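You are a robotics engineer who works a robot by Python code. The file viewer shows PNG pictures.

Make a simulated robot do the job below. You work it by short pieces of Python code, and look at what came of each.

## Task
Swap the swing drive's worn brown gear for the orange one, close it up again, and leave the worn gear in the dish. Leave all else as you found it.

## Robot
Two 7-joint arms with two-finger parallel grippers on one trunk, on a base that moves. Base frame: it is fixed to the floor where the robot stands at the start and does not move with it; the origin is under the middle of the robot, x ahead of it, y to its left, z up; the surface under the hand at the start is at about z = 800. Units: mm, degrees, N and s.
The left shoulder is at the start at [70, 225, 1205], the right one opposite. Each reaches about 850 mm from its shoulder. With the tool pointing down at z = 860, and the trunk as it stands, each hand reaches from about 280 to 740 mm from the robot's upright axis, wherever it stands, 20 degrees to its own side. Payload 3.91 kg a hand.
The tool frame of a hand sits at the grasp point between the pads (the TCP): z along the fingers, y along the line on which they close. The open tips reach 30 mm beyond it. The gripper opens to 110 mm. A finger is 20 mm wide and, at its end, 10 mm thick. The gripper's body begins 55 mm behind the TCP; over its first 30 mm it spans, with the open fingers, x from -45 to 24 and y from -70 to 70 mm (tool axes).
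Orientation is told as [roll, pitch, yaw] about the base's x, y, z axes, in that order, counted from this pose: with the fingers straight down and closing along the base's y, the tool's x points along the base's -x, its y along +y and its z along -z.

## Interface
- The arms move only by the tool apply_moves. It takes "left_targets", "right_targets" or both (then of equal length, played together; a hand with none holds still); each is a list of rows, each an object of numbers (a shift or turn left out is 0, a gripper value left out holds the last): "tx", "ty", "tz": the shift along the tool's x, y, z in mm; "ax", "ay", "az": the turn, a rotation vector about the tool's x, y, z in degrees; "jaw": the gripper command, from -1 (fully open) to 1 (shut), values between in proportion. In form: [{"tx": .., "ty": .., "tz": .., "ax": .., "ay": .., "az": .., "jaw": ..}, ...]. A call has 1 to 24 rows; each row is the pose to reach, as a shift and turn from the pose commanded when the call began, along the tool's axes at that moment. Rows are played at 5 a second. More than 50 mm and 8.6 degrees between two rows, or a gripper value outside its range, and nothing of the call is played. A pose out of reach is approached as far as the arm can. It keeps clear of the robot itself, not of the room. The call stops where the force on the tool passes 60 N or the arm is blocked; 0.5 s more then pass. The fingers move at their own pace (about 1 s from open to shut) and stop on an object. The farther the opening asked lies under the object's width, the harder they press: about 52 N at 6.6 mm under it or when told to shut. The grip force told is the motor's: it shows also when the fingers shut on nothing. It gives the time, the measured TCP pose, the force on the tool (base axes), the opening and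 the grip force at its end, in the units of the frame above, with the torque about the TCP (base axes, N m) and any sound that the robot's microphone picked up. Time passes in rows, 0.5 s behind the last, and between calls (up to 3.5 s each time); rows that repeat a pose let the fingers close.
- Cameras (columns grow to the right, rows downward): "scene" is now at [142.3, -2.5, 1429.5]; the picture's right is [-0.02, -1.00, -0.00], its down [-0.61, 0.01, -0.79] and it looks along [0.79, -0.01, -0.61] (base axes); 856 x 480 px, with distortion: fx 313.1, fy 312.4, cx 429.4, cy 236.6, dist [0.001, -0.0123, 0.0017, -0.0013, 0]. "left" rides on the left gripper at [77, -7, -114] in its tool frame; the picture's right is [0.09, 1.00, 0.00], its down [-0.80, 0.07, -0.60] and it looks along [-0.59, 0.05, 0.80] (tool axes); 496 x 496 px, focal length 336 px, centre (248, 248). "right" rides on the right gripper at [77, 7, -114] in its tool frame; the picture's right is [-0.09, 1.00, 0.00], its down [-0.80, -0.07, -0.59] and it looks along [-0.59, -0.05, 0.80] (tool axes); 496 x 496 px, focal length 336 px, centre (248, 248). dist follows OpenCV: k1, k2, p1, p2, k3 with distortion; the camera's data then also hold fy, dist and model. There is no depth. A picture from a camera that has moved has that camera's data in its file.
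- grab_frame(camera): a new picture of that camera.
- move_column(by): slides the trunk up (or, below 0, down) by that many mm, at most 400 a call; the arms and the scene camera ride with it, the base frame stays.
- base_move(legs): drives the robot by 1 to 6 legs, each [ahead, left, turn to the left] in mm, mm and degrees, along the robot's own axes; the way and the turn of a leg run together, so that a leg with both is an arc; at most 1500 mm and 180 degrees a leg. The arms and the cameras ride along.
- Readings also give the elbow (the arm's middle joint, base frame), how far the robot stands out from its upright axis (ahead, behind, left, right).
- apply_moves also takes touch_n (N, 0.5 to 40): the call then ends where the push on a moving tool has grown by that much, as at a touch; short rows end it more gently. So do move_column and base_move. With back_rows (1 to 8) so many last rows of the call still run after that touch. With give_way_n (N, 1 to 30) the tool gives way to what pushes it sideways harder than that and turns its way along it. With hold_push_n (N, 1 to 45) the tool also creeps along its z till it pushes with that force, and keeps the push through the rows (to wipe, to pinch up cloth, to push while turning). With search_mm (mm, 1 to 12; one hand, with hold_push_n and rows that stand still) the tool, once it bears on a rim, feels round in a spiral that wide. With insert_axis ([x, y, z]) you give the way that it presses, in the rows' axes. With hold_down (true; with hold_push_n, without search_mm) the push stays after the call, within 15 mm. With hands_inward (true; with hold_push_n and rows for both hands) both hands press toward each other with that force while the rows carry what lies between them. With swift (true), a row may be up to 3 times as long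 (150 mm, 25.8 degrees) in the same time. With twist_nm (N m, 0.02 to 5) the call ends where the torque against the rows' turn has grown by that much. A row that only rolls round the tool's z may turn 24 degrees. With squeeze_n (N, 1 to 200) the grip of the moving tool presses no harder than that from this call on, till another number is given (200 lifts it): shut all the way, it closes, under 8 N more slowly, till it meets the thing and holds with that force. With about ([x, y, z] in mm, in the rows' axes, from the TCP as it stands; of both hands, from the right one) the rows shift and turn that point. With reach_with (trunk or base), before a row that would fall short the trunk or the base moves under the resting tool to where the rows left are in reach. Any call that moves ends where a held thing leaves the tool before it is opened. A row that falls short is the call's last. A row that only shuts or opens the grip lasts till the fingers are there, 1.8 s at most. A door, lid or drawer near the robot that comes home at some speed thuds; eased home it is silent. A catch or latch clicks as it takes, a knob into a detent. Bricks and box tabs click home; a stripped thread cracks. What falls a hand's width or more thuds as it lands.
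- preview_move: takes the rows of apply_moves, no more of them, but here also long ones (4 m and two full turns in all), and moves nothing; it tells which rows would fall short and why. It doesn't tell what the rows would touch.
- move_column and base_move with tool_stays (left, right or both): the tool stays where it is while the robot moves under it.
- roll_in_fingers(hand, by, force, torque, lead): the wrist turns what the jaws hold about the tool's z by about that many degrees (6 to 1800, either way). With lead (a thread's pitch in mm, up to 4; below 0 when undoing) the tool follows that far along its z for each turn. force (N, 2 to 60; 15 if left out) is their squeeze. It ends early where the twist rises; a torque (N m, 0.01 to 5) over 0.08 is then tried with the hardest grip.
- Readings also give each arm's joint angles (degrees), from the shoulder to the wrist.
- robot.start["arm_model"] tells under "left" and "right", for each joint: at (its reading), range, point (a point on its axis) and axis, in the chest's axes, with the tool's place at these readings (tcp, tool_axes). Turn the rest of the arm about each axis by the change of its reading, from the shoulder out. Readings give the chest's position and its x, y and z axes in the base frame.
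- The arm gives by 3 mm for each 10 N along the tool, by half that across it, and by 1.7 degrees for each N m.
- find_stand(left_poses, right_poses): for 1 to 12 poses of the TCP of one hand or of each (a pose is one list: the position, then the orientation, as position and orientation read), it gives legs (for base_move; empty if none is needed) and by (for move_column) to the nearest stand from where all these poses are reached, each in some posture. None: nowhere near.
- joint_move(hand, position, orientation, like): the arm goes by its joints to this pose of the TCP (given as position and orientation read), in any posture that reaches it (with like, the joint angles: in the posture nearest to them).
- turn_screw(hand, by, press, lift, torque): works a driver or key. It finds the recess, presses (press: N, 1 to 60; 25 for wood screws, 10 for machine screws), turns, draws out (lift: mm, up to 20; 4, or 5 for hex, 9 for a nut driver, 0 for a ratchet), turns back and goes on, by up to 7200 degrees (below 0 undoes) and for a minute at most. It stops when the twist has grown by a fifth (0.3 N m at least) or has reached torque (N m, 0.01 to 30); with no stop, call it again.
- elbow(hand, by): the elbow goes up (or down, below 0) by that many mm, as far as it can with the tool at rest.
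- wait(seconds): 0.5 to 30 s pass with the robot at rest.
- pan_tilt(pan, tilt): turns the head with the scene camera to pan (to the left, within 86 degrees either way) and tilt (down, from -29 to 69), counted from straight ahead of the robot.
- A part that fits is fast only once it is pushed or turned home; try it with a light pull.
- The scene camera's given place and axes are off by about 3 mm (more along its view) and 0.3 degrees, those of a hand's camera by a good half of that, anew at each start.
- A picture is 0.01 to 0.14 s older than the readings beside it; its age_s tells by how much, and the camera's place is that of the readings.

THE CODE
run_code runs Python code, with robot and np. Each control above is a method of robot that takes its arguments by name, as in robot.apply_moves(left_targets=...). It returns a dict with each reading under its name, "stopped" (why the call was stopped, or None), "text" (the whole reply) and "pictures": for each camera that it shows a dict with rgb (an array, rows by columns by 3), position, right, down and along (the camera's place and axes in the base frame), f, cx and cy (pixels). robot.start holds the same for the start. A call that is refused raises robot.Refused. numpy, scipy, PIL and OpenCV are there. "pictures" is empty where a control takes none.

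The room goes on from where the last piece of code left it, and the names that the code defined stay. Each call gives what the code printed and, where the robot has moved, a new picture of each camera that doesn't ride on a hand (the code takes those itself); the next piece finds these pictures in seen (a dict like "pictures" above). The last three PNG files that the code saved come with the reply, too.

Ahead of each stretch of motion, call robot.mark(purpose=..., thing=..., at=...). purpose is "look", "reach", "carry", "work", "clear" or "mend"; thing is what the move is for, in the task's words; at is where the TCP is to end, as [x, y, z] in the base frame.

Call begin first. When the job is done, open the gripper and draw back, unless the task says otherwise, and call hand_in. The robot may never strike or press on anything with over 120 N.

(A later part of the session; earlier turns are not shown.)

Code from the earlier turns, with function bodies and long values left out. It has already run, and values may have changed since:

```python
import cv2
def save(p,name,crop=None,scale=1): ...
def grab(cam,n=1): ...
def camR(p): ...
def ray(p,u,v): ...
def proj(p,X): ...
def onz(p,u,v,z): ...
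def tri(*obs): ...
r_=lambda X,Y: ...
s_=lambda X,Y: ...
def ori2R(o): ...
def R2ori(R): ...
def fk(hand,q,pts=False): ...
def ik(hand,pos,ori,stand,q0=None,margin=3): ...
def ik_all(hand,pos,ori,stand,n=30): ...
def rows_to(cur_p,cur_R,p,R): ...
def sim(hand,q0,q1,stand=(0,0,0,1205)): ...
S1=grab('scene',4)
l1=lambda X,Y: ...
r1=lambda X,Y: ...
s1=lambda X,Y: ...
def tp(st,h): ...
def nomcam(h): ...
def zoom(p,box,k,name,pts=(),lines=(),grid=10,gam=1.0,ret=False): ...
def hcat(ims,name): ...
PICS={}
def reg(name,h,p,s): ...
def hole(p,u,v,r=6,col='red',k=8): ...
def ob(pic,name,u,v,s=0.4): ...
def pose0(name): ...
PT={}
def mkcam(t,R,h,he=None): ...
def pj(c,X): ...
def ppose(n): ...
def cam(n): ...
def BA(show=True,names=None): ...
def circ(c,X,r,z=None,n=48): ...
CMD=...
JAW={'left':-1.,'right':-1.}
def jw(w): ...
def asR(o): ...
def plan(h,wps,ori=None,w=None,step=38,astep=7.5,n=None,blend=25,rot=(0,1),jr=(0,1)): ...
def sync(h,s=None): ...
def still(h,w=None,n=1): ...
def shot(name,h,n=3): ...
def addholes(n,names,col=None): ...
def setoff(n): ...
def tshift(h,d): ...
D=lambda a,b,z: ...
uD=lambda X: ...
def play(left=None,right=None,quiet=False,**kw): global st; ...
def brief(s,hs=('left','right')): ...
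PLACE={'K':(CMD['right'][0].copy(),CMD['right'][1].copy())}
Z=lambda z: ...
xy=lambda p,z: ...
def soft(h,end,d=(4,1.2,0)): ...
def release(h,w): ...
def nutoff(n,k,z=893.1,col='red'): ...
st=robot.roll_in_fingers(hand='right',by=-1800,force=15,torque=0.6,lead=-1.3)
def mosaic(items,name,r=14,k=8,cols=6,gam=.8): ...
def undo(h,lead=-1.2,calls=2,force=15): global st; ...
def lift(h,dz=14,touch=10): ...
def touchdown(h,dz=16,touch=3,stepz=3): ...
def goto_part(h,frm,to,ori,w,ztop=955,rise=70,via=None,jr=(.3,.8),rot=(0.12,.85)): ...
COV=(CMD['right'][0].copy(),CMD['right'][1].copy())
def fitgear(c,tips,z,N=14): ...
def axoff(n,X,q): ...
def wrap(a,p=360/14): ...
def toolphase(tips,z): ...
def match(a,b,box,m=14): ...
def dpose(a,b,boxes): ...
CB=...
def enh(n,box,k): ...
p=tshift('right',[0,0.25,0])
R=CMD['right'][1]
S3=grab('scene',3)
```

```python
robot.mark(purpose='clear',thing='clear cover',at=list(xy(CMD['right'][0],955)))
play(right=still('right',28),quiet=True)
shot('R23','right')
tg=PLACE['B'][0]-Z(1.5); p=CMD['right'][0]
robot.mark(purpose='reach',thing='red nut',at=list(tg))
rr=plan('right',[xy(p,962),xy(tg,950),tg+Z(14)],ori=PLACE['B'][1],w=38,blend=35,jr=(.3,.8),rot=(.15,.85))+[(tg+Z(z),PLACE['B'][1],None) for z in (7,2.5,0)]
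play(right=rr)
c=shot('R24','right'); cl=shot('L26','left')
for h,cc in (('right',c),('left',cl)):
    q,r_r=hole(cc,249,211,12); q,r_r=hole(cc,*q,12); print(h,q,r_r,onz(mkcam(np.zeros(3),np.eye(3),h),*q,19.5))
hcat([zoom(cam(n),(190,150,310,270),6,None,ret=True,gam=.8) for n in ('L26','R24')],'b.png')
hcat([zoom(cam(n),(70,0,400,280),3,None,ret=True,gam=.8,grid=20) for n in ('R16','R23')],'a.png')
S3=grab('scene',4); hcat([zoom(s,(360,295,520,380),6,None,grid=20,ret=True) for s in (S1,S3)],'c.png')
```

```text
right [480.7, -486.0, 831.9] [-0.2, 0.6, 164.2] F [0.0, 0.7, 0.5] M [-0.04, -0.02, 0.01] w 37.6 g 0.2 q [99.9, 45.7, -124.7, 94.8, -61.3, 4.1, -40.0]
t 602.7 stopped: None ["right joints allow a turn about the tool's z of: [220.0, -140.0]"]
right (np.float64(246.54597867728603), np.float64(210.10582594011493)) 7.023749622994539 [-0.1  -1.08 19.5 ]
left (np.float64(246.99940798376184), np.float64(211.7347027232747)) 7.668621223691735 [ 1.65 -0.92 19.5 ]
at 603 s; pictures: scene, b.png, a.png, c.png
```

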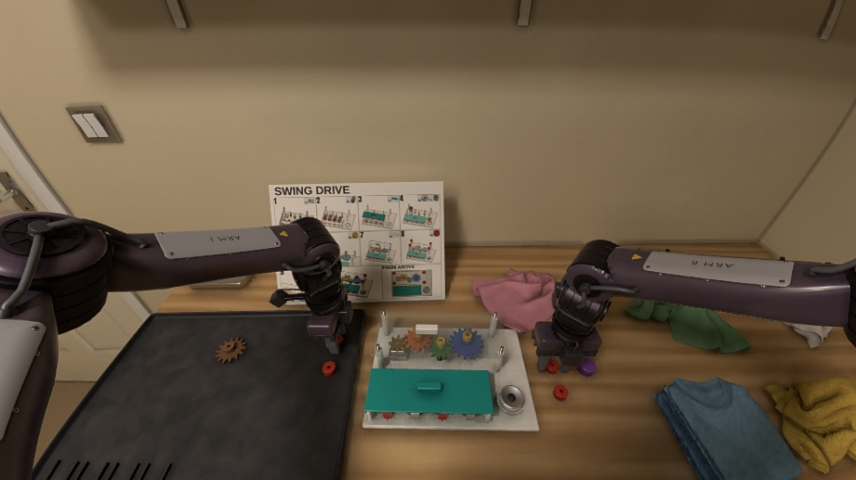

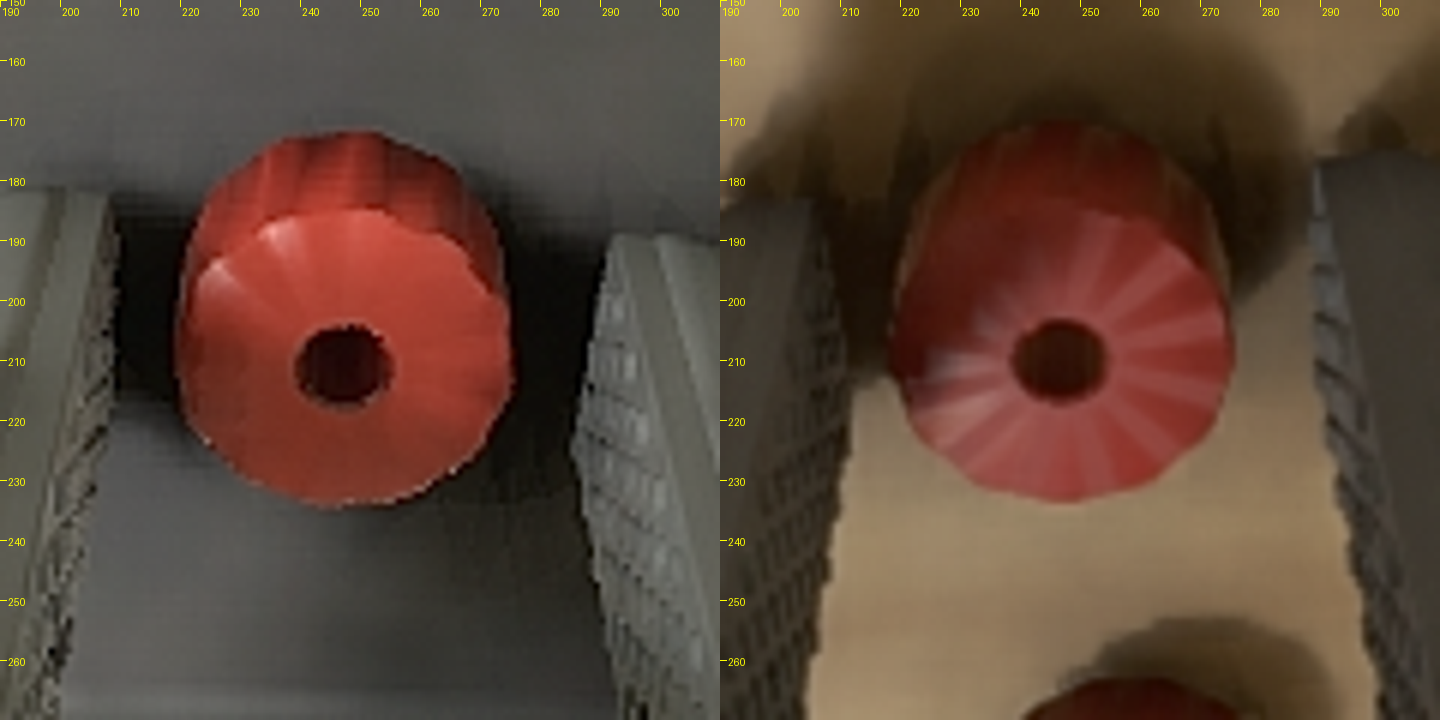

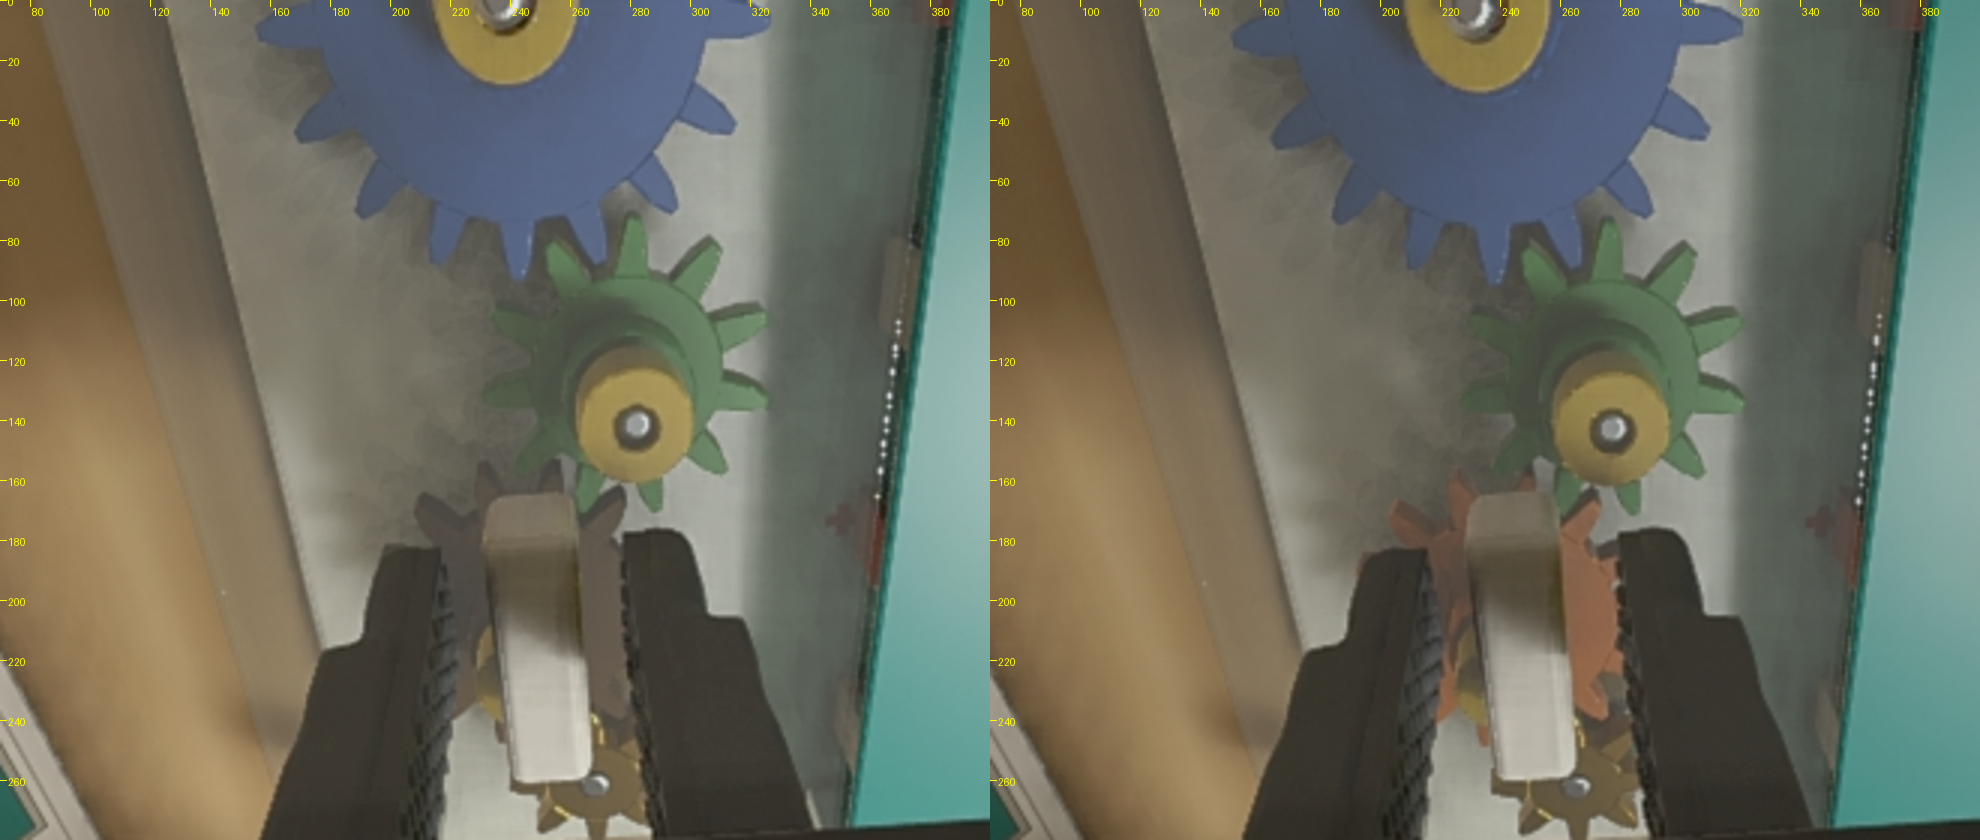

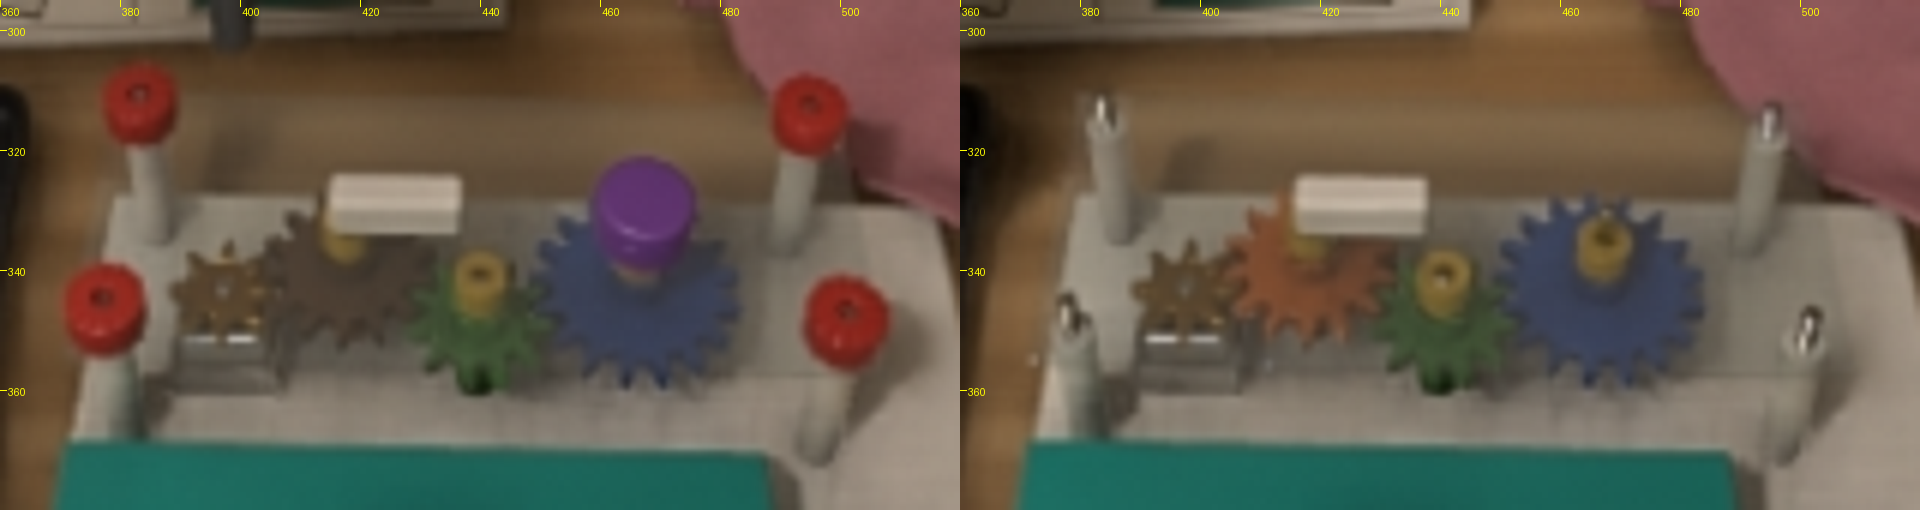

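```python
pl_=tshift('left',[0.9,-0.5,0]); 
play(left=[(pl_,CMD['left'][1],1.0)],right=[(tshift('right',[0,-0.6,0]),CMD['right'][1],1.0)],squeeze_n=30)
robot.mark(purpose='carry',thing='red nut',at=list(xy(PT['D'],918)))
p=CMD['left'][0]; tg=xy(PT['D'],932)
rows=plan('left',[xy(p,945),xy(tg,965),tg+Z(5)],ori=-106.2,blend=35,step=36); rows+=[(tg+Z(1.5),rows[-1][1],None),(tg,rows[-1][1],None)]
play(left=rows)
c=shot('L27','left')
zoom(c,(0,0,496,300),3,'a.png',pts=pj(c,np.array([PT[k] for k in PT])),grid=50)
mosaic([('L27',k) for k in ('C','P','tfl','cfl','cnl') if 20<pj(c,PT[k])[0]<476 and 20<pj(c,PT[k])[1]<300],'b.png',r=18,k=8)
```

```text
left [659.6, -53.4, 837.2] [0.1, -0.1, -106.5] F [-0.1, 0.1, 0.6] M [-0.01, -0.01, 0.0] w 22.9 g 29.3 q [98.5, 27.3, -125.2, 77.2, -60.7, 13.8, 49.0]
right [479.6, -486.6, 832.5] [-0.3, 0.7, 164.2] F [0.3, -0.4, -0.6] M [0.01, -0.01, 0.03] w 23.4 g 29.9 q [99.9, 46.0, -124.6, 95.2, -61.3, 3.9, -40.1]
t 605.4 stopped: None ["left joints allow a turn about the tool's z of: [230.0, -140.0]", "right joints allow a turn about the tool's z of: [220.0, -140.0]"]
left [649.8, -165.4, 931.3] [0.1, 0.0, -106.5] F [-1.2, 0.5, 0.2] M [0.01, -0.03, 0.02] w 22.9 g 29.0 q [104.6, 12.9, -118.1, 70.4, -71.0, 21.3, 55.5]
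t 608.0 stopped: None ["left joints allow a turn about the tool's z of: [240.0, -120.0]"]
at 608 s; pictures: scene, a.png, b.png
```

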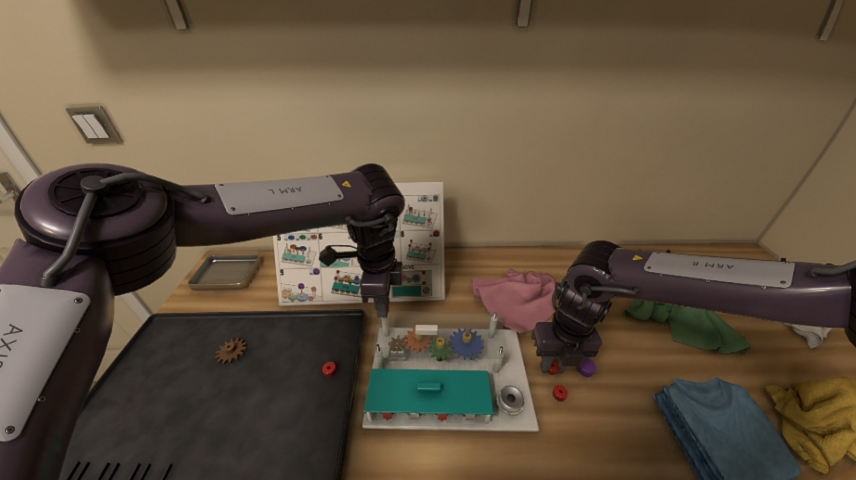

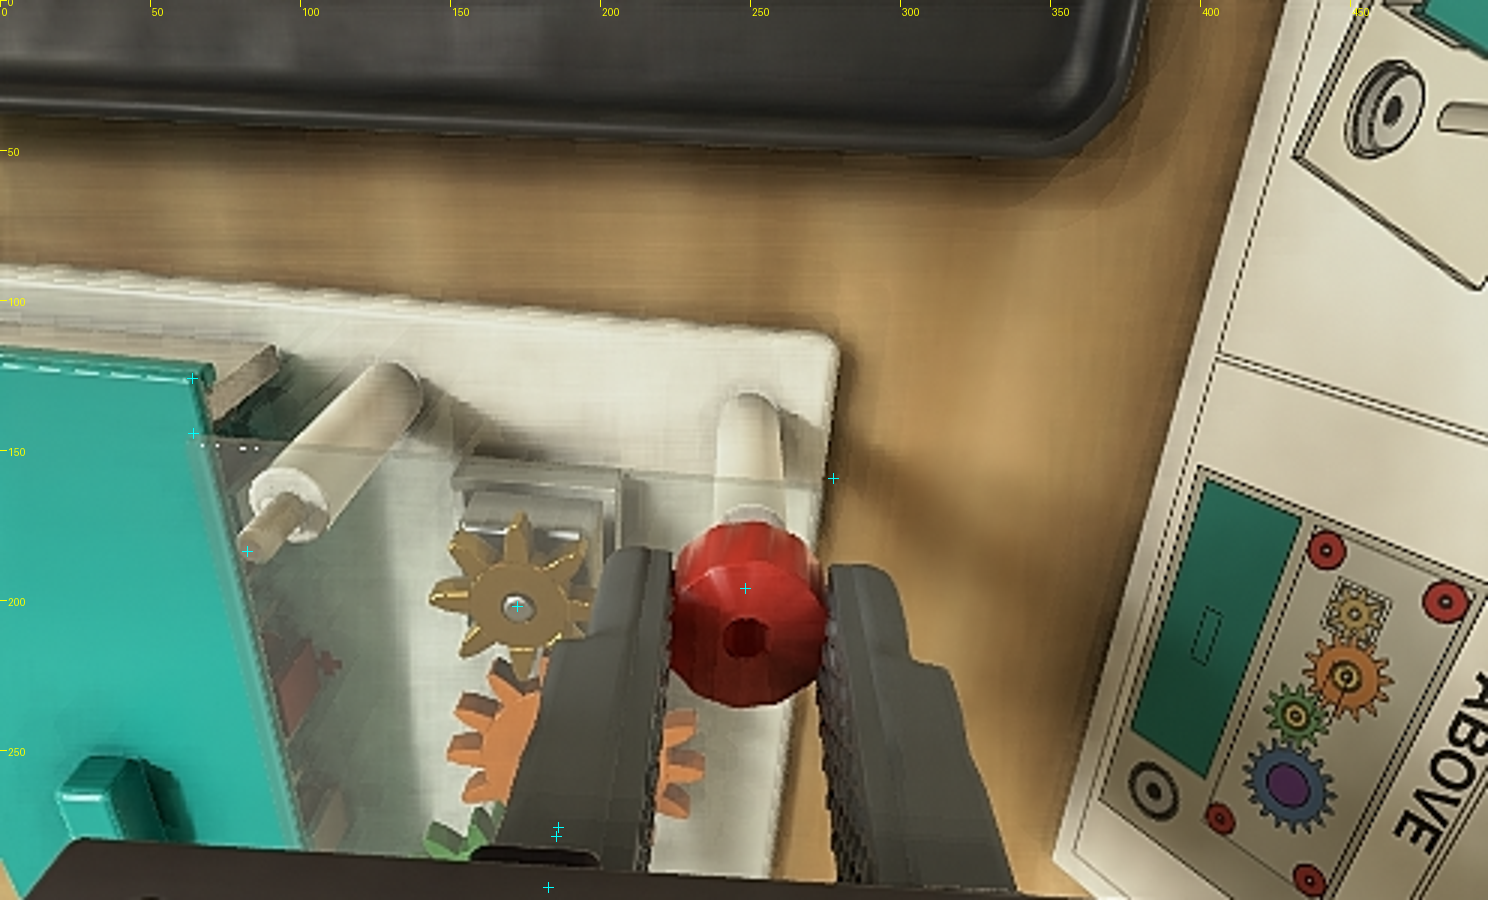

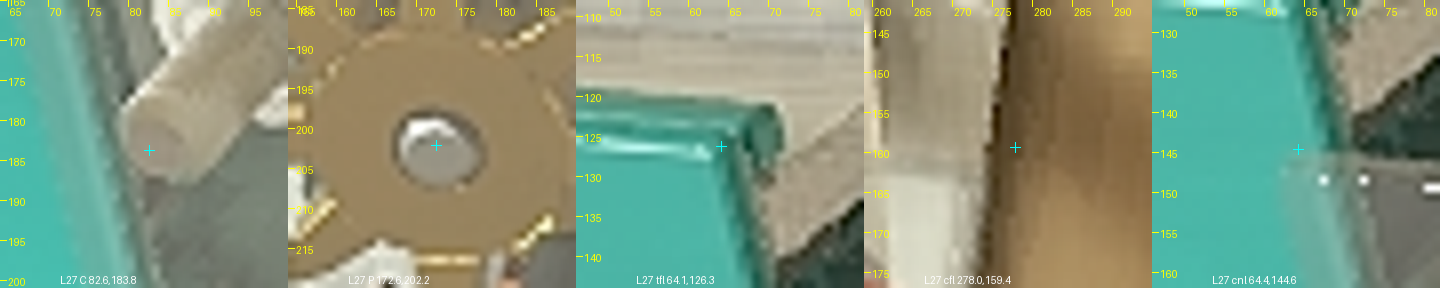

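```python
ob('L27','C',82.4,182.6,.7); ob('L27','P',172.6,202.8,.5); ob('L27','tfl',64.5,127,.9); ob('L7','C',104.3,269.3,.8); ob('L7','D',250.1,214.2,.6)
BA(show=False)
def postlines(c,k,r=7): return [circ(c,PT[k],r,z) for z in (810,877)]
def nutfit(n,k,depth,guess=(248.5,212)):
    h=PICS[n][0]; c=cam(n); t,R=ppose(n); q,rr=hole(c,*guess,11); q,rr=hole(c,*q,11)
    b=onz(mkcam(np.zeros(3),np.eye(3),h),*q,depth); s=R.T@(PT[k]-t)
    print('bore pix',np.round(q,2),round(rr,2),'bore',b,'stud',s,'true',t,R2ori(R),'cmd',CMD[h][0]); return s-b
d=nutfit('L27','D',19.0,(248.3,212.5)); print(d)
c=cam('L27'); t,R=ppose('L27')
zoom(c,(205,120,295,245),9,'b.png',lines=postlines(c,'D'))
```

```text
bore pix [250.96 217.86] 7.96 bore [-1.12  1.12 19.  ] stud [ 0.28 -0.06 37.38] true [ 649.29 -164.87  931.39] [   0.04    0.02 -106.44] cmd [ 649.27 -164.54  932.  ]
[ 1.4  -1.19 18.38]
at 608 s; pictures: b.png
```

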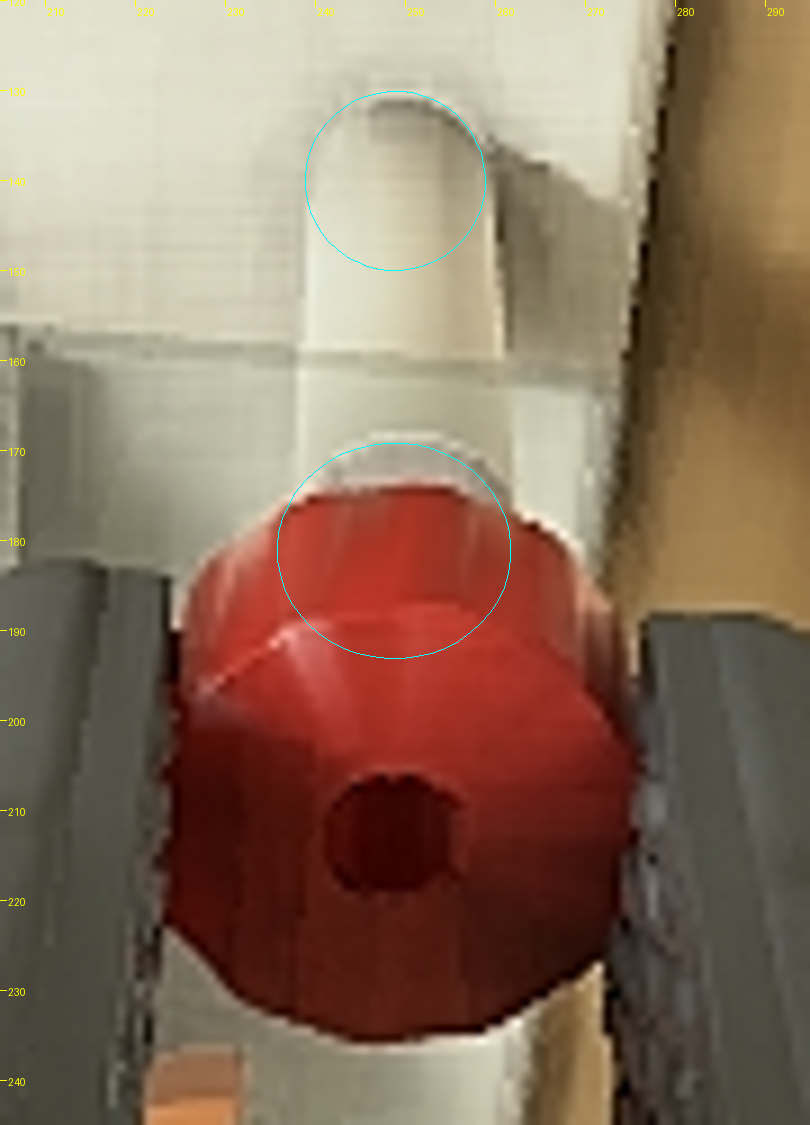

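```python
def seat(h,d,dz=16,touch=5,stepz=2):
    p=tshift(h,[d[0],d[1],0]); R=CMD[h][1]
    return play(**{h:[(xy(p,p[2]-z),R,None) for z in np.arange(stepz/2,dz+.1,stepz)]},touch_n=touch)
seat('left',(0,0.5))
c=shot('L28','left'); zoom(c,(205,120,295,245),9,'b.png',lines=postlines(c,'D'))
```

```text
left [650.1, -165.7, 917.0] [0.0, -0.1, -106.5] F [-1.2, 0.1, -1.3] M [-0.04, 0.04, -0.02] w 22.9 g 28.9 q [103.1, 12.5, -118.4, 69.4, -70.1, 20.7, 55.3]
t 610.3 stopped: stopped in row 8 (left hand): the force on the tool changed by as much as was asked; the commanded pose now lies on the row's line, as far along as the tool got ["left joints allow a turn about the tool's z of: [240.0, -120.0]"]
at 610 s; pictures: scene, b.png
```

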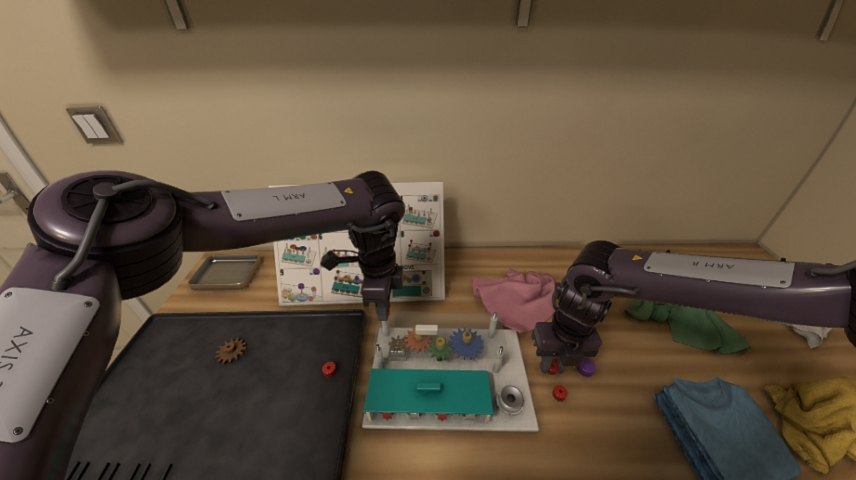

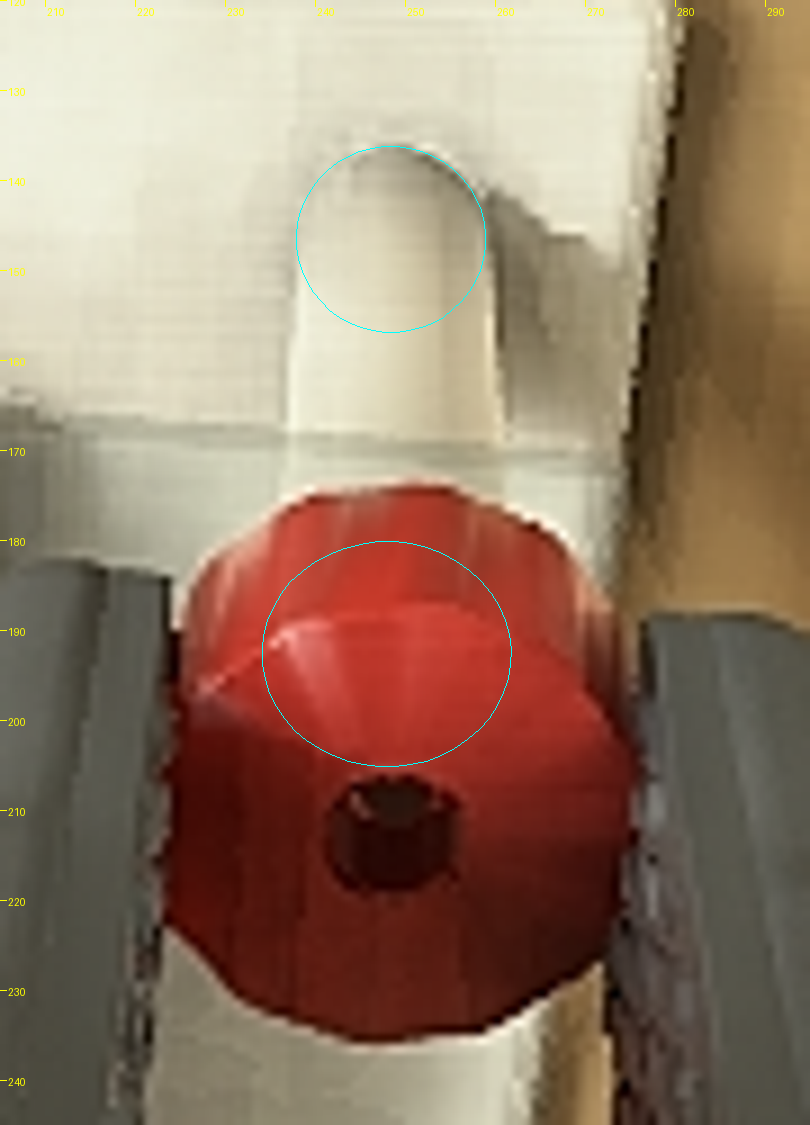

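```python
def screw(h,lead=1.0,calls=3,force=15,torque=0.2):
    global st
    tot=0
    for i in range(calls):
        st=robot.roll_in_fingers(hand=h,by=1800,force=force,torque=torque,lead=lead); brief(st,[h]); sync(h); JAW[h]=jw(st[h+'_width'])
        tot+=st.get('fingers rolled',0)
        if st['stopped'] or tot>=1900: break
    return tot
robot.mark(purpose='work',thing='red nut',at=list(xy(PT['D'],913)))
print(screw('left',calls=1))
c=shot('L29','left'); zoom(c,(205,120,295,245),9,'b.png',lines=[circ(c,PT['D'],13,z) for z in (880,894)])
```

```text
left [651.5, -165.8, 915.3] [0.4, 0.5, 32.7] F [0.5, 0.1, -0.4] M [-0.02, 0.0, 0.0] w 36.5 g 0.1 q [104.6, 11.4, -122.1, 69.6, -67.3, 23.7, -164.2]
t 671.5 stopped: None ['fingers rolled: 1120.0', 'strokes: 7']
1120.0
at 671 s; pictures: scene, b.png
```

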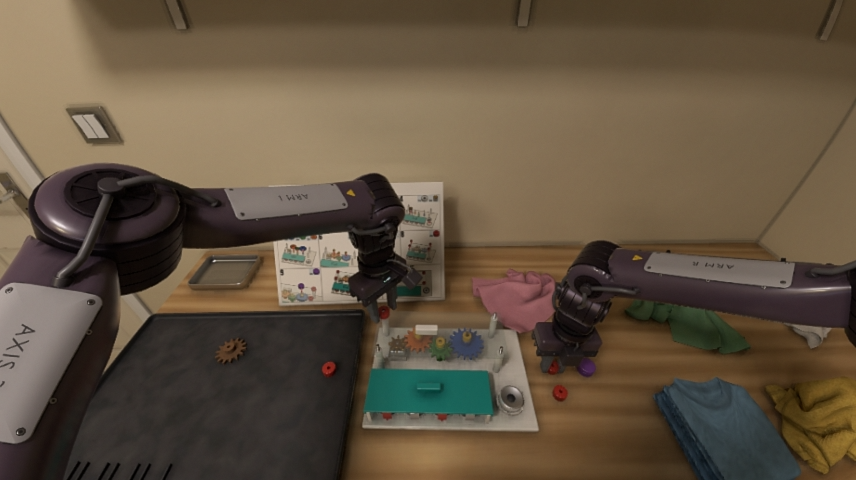

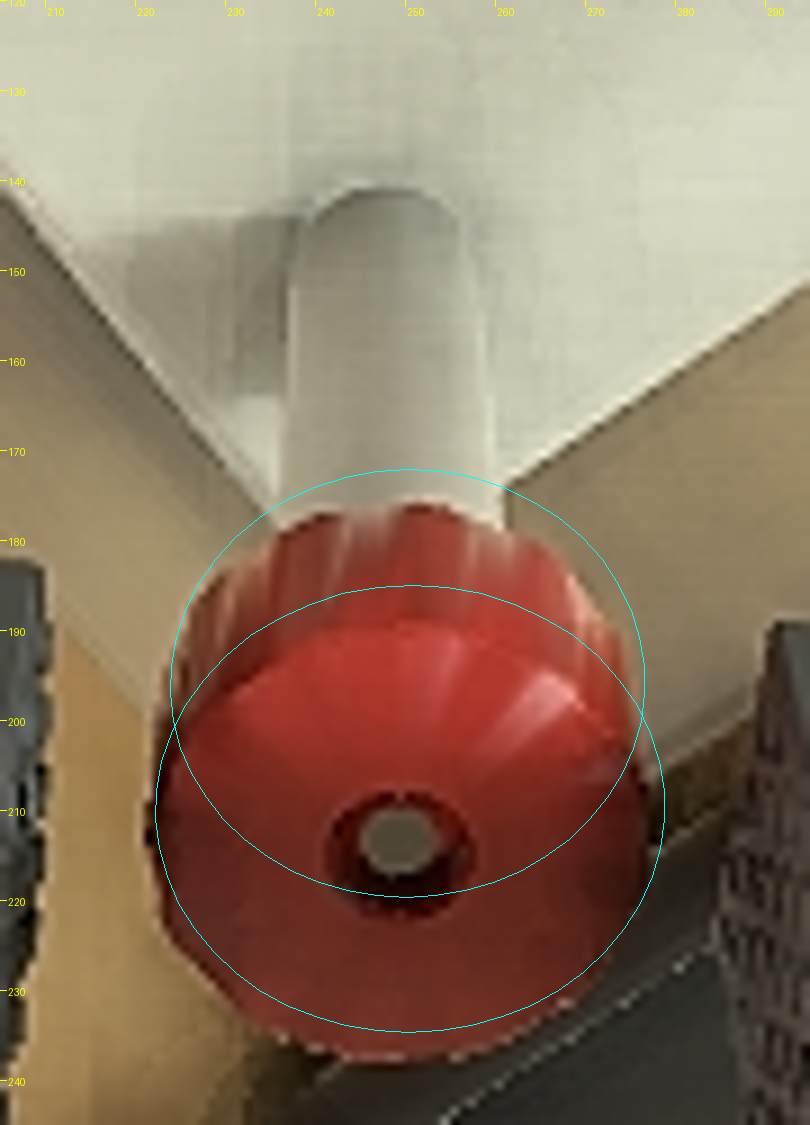

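```python
print(screw('left',calls=1)); print(st['text'].split('\n')[-4:])
c=shot('L30','left'); hcat([zoom(cam(n),(205,150,295,245),9,None,ret=True,gam=.8) for n in ('L7','L30')],'b.png')
```

```text
left [650.8, -164.2, 916.9] [0.6, -0.6, 104.1] F [-0.3, -0.4, 0.3] M [0.03, -0.03, -0.02] w 37.1 g 0.0 q [98.0, 13.6, -109.7, 66.0, -77.2, 14.6, -99.1]
t 706.4 stopped: the twist at the wrist rose to the torque asked for ['fingers rolled: 332.0', 'strokes: 4']
332.0
['head pan, tilt: [-1.0, 37.3]', 'fingers rolled: 332.0', 'strokes: 4', 'stopped: the twist at the wrist rose to the torque asked for']
at 706 s; pictures: scene, b.png
```

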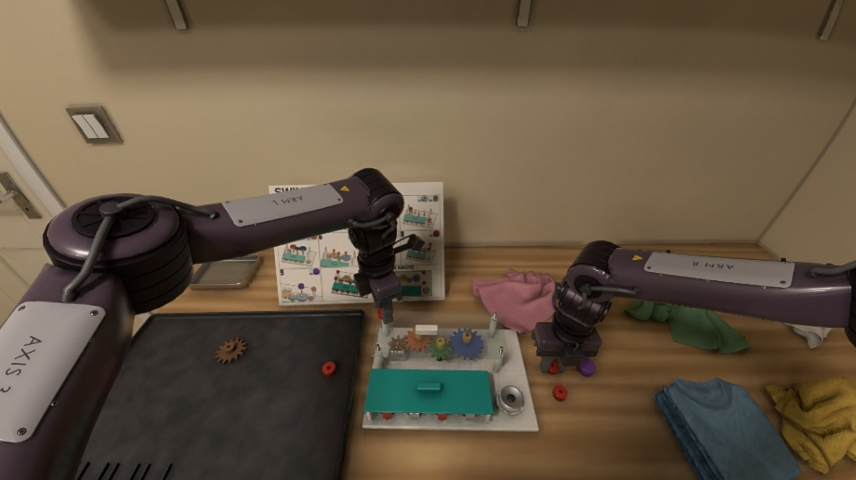

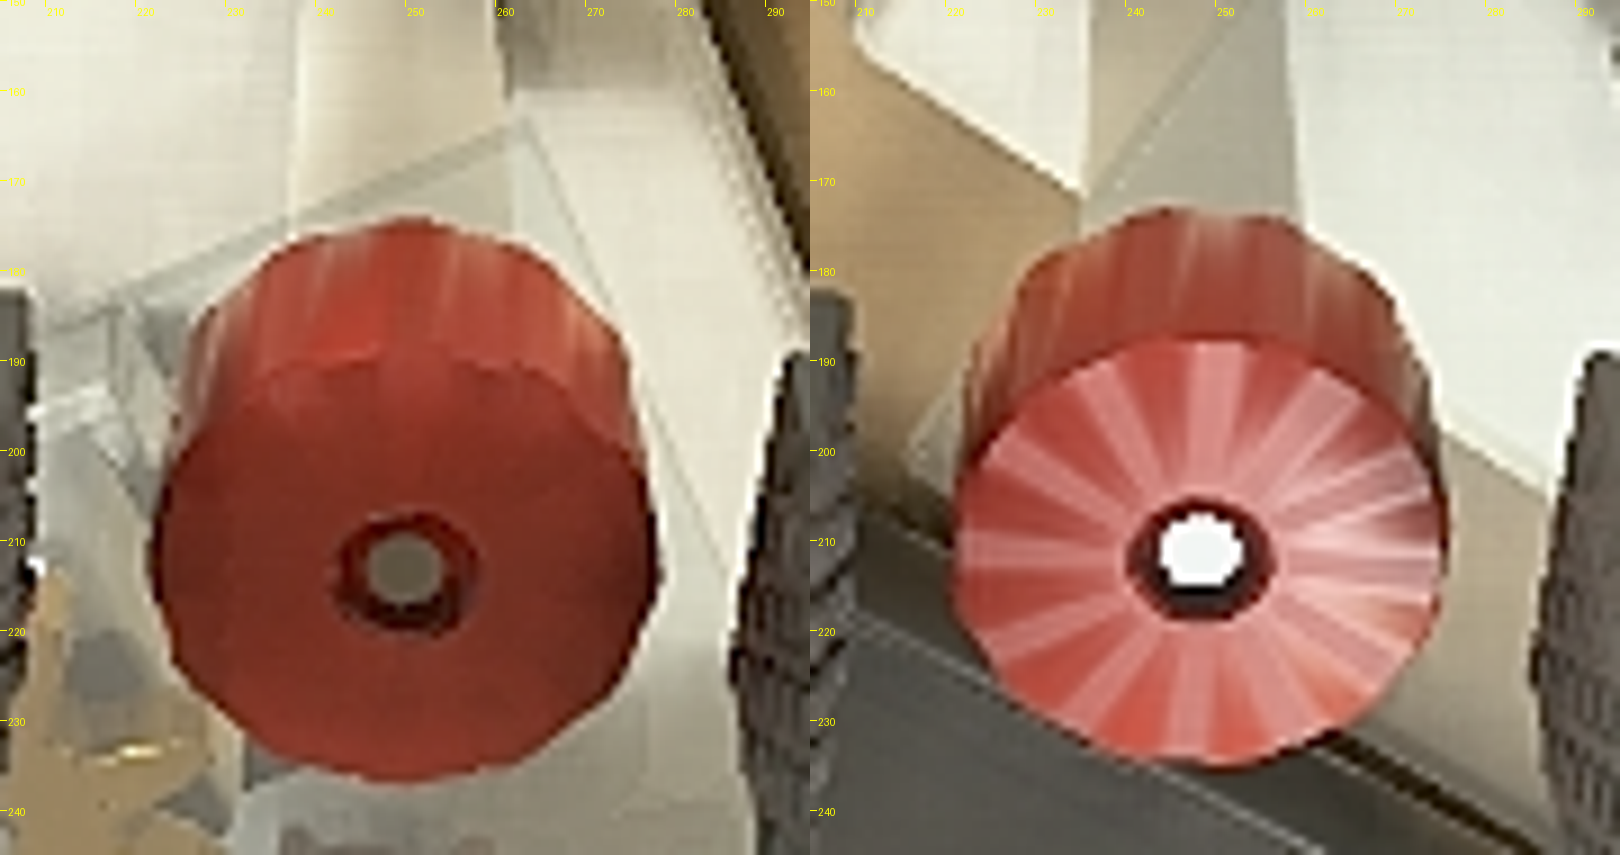

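```python
robot.mark(purpose='carry',thing='red nut',at=list(xy(PT['B'],917)))
t,R=ppose('R24'); CMD['right'][1]=ori2R([-0.25,0.6,164.2]); print(t,CMD['right'][0])
CMD['left'][0]=(CMD['left'][0]+ppose('L30')[0])/2
tgL=PLACE['C'][0]-Z(2.5); p=CMD['left'][0]; print(tgL)
ll=plan('left',[xy(p,960),xy(tgL,945),tgL+Z(14)],ori=-106.2,w=38,blend=30,rot=(.1,.92)); ll+=[(tgL+Z(z),ll[-1][1],None) for z in (7,2.5,0)]
p=CMD['right'][0]; tg=xy(PT['B'],932)
rr=plan('right',[xy(p,945),xy(tg,965),tg+Z(5)],ori=163.8,blend=35,step=36,n=len(ll)-6); rr+=[(tg+Z(1.5),rr[-1][1],None),(tg,rr[-1][1],None)]
rr=still('right',None,4)+rr
print(len(ll),len(rr))
play(left=ll,right=rr)
c=shot('R25','right'); shot('L31','left')
zoom(c,(0,0,496,300),3,'a.png',pts=pj(c,np.array([PT[k] for k in PT])),grid=50,gam=.8)
hcat([zoom(c,(205,120,295,245),8,None,lines=postlines(c,'B'),ret=True,gam=.8),zoom(cam('L31'),(205,150,295,245),8,None,ret=True,gam=.8)],'b.png')
```

```text
[ 480.36 -486.33  832.67] [ 481.19 -486.85  833.7 ]
[596.35 -36.7  838.4 ]
29 29
left [596.1, -36.4, 835.7] [0.1, -0.1, -106.0] F [-0.2, -0.2, 0.1] M [-0.03, 0.0, 0.02] w 37.1 g 0.1 q [95.1, 38.4, -117.1, 93.7, -65.7, 2.3, 53.0]
right [582.6, -392.7, 932.1] [-0.2, 0.3, 163.7] F [-0.1, -0.5, 1.1] M [0.02, 0.01, 0.02] w 23.4 g 29.6 q [106.8, 22.7, -120.0, 78.2, -69.7, 19.5, -32.9]
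t 713.9 stopped: None ["left joints allow a turn about the tool's z of: [230.0, -120.0]", "right joints allow a turn about the tool's z of: [210.0, -150.0]"]
at 714 s; pictures: scene, a.png, b.png
```

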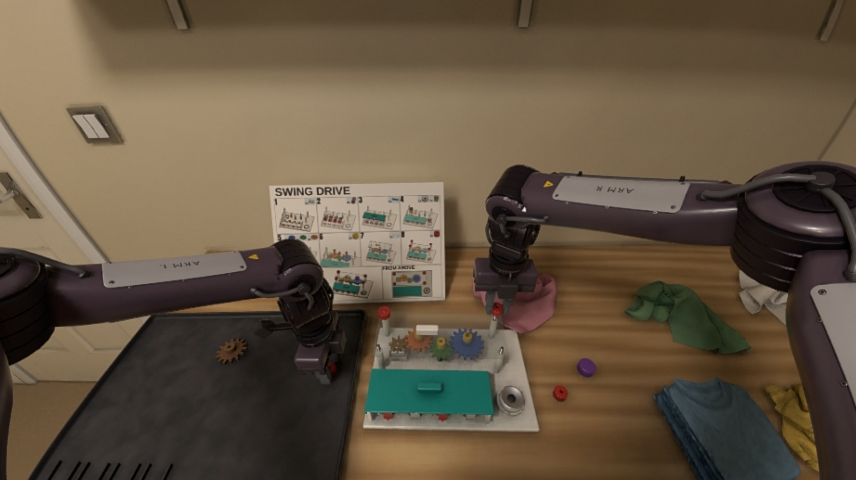

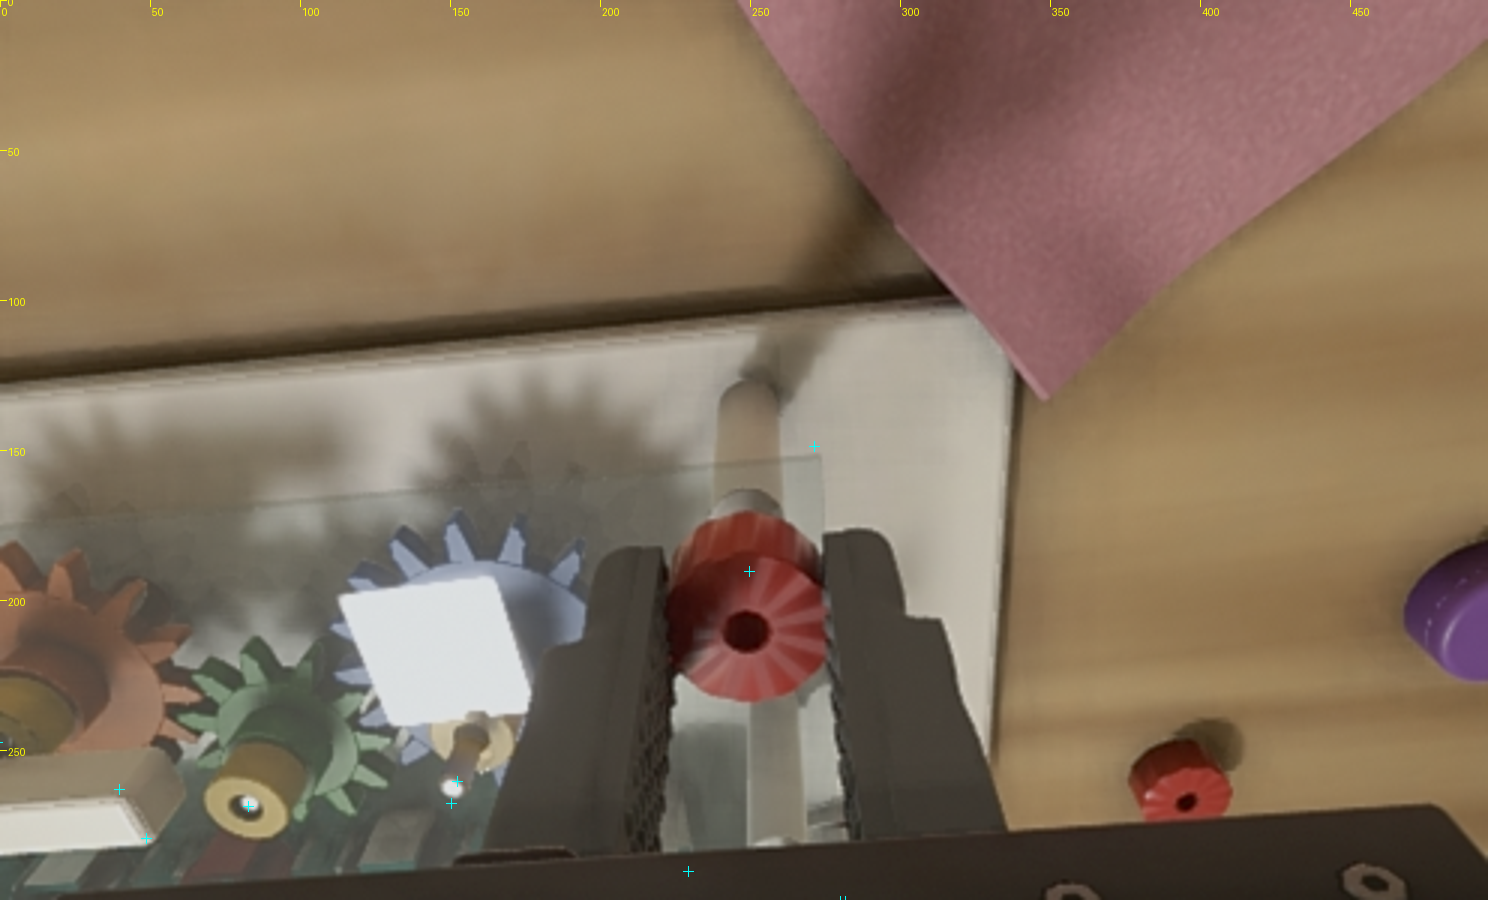

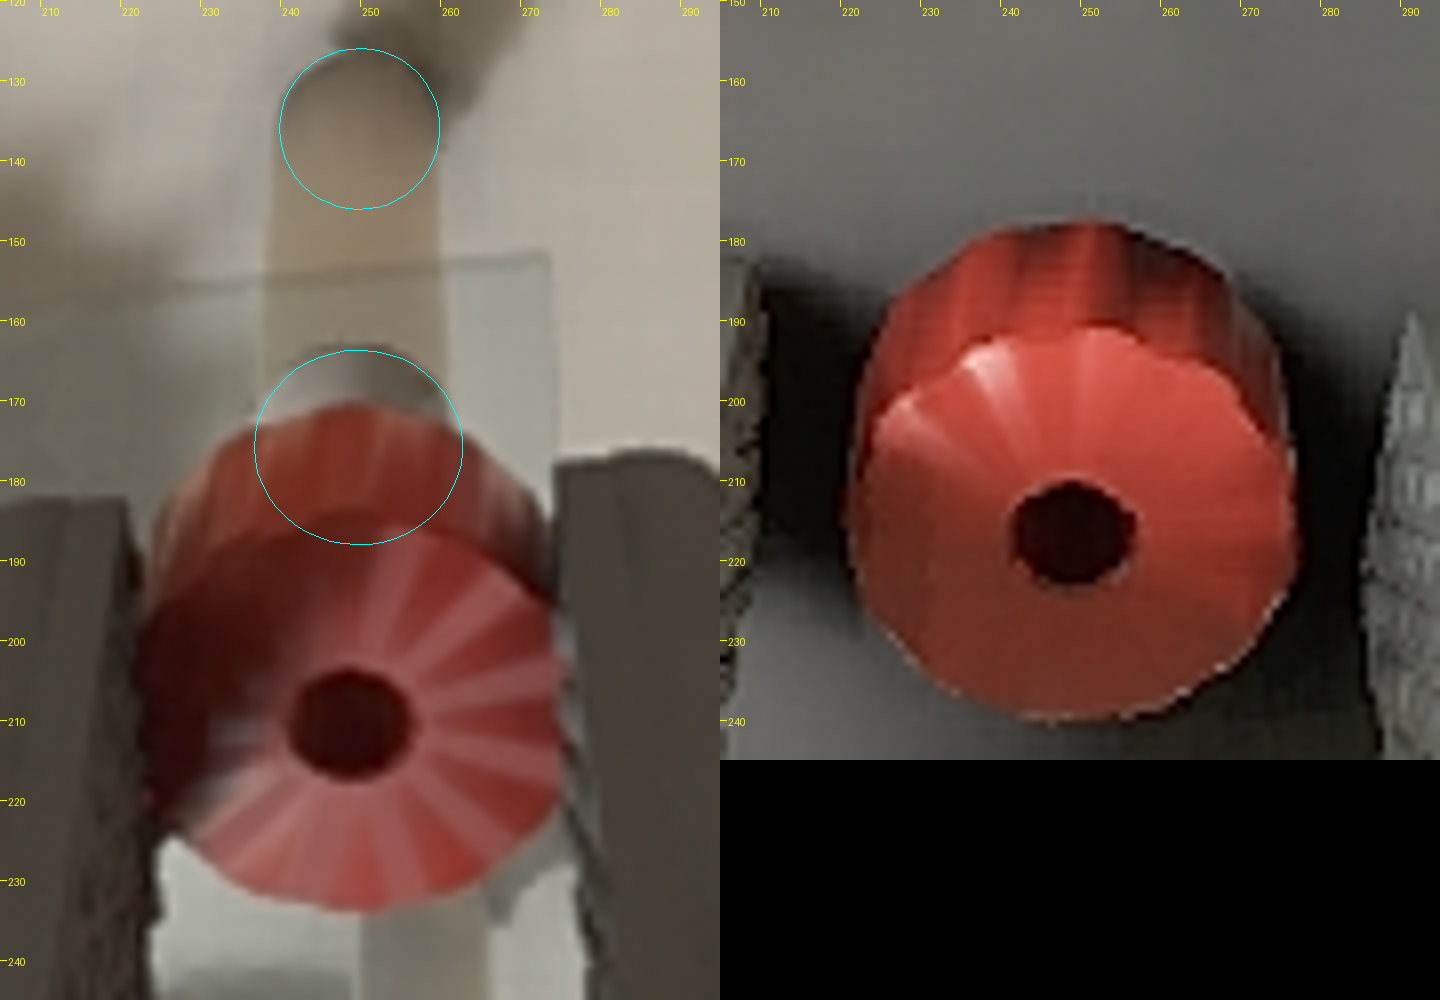

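```python
def nutfit(n,k,depth,q):
    h=PICS[n][0]; t,R=ppose(n)
    b=onz(mkcam(np.zeros(3),np.eye(3),h),*q,depth); s=R.T@(PT[k]-t)
    print('bore',b,'stud',s,'true',t,R2ori(R),'cmd',CMD[h][0]); return s-b
def postfit(n,u,v):
    """axis of a post in tool axes from the near edge of its top"""
    c=cam(n); t,R=ppose(n); W=onz(c,u,v,876); dirc=(c['position']-W)*[1,1,0]; W=W-7*dirc/np.linalg.norm(dirc); return R.T@(xy(W,894)-t)
print('check left',postfit('L27',249.8,168.0))
ob('R25','G',82.6,268.3,.6); ob('R25','Ks',150.7,262.4,.8); BA(show=False)
d=nutfit('R25','B',19.6,(248.8,210.5)); pf=postfit('R25',249.4,162.8); print(d,pf)
```

```text
check left [ 0.57  0.48 37.39]
bore [-0.43 -0.07 19.6 ] stud [ 0.49  0.22 37.92] true [ 582.28 -392.84  932.04] [ -0.22   0.19 163.74] cmd [ 582.78 -393.09  932.  ]
[ 0.91  0.29 18.32] [ 0.51  0.2  38.04]
at 714 s; pictures: none, as the robot has not moved
```

```python
seat('right',(0.6,0.25),dz=19)
c=shot('R26','right'); zoom(c,(205,120,295,245),9,'b.png',lines=postlines(c,'B'),gam=.7)
```

```text
right [583.5, -393.7, 915.7] [-0.1, 0.3, 163.7] F [0.1, 0.8, -0.6] M [-0.06, 0.0, -0.03] w 23.4 g 30.0 q [105.1, 22.5, -120.4, 77.6, -68.4, 18.4, -32.9]
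t 716.2 stopped: stopped in row 9 (right hand): the force on the tool changed by as much as was asked; the commanded pose now lies on the row's line, as far along as the tool got ["right joints allow a turn about the tool's z of: [210.0, -150.0]"]
at 716 s; pictures: scene, b.png
```

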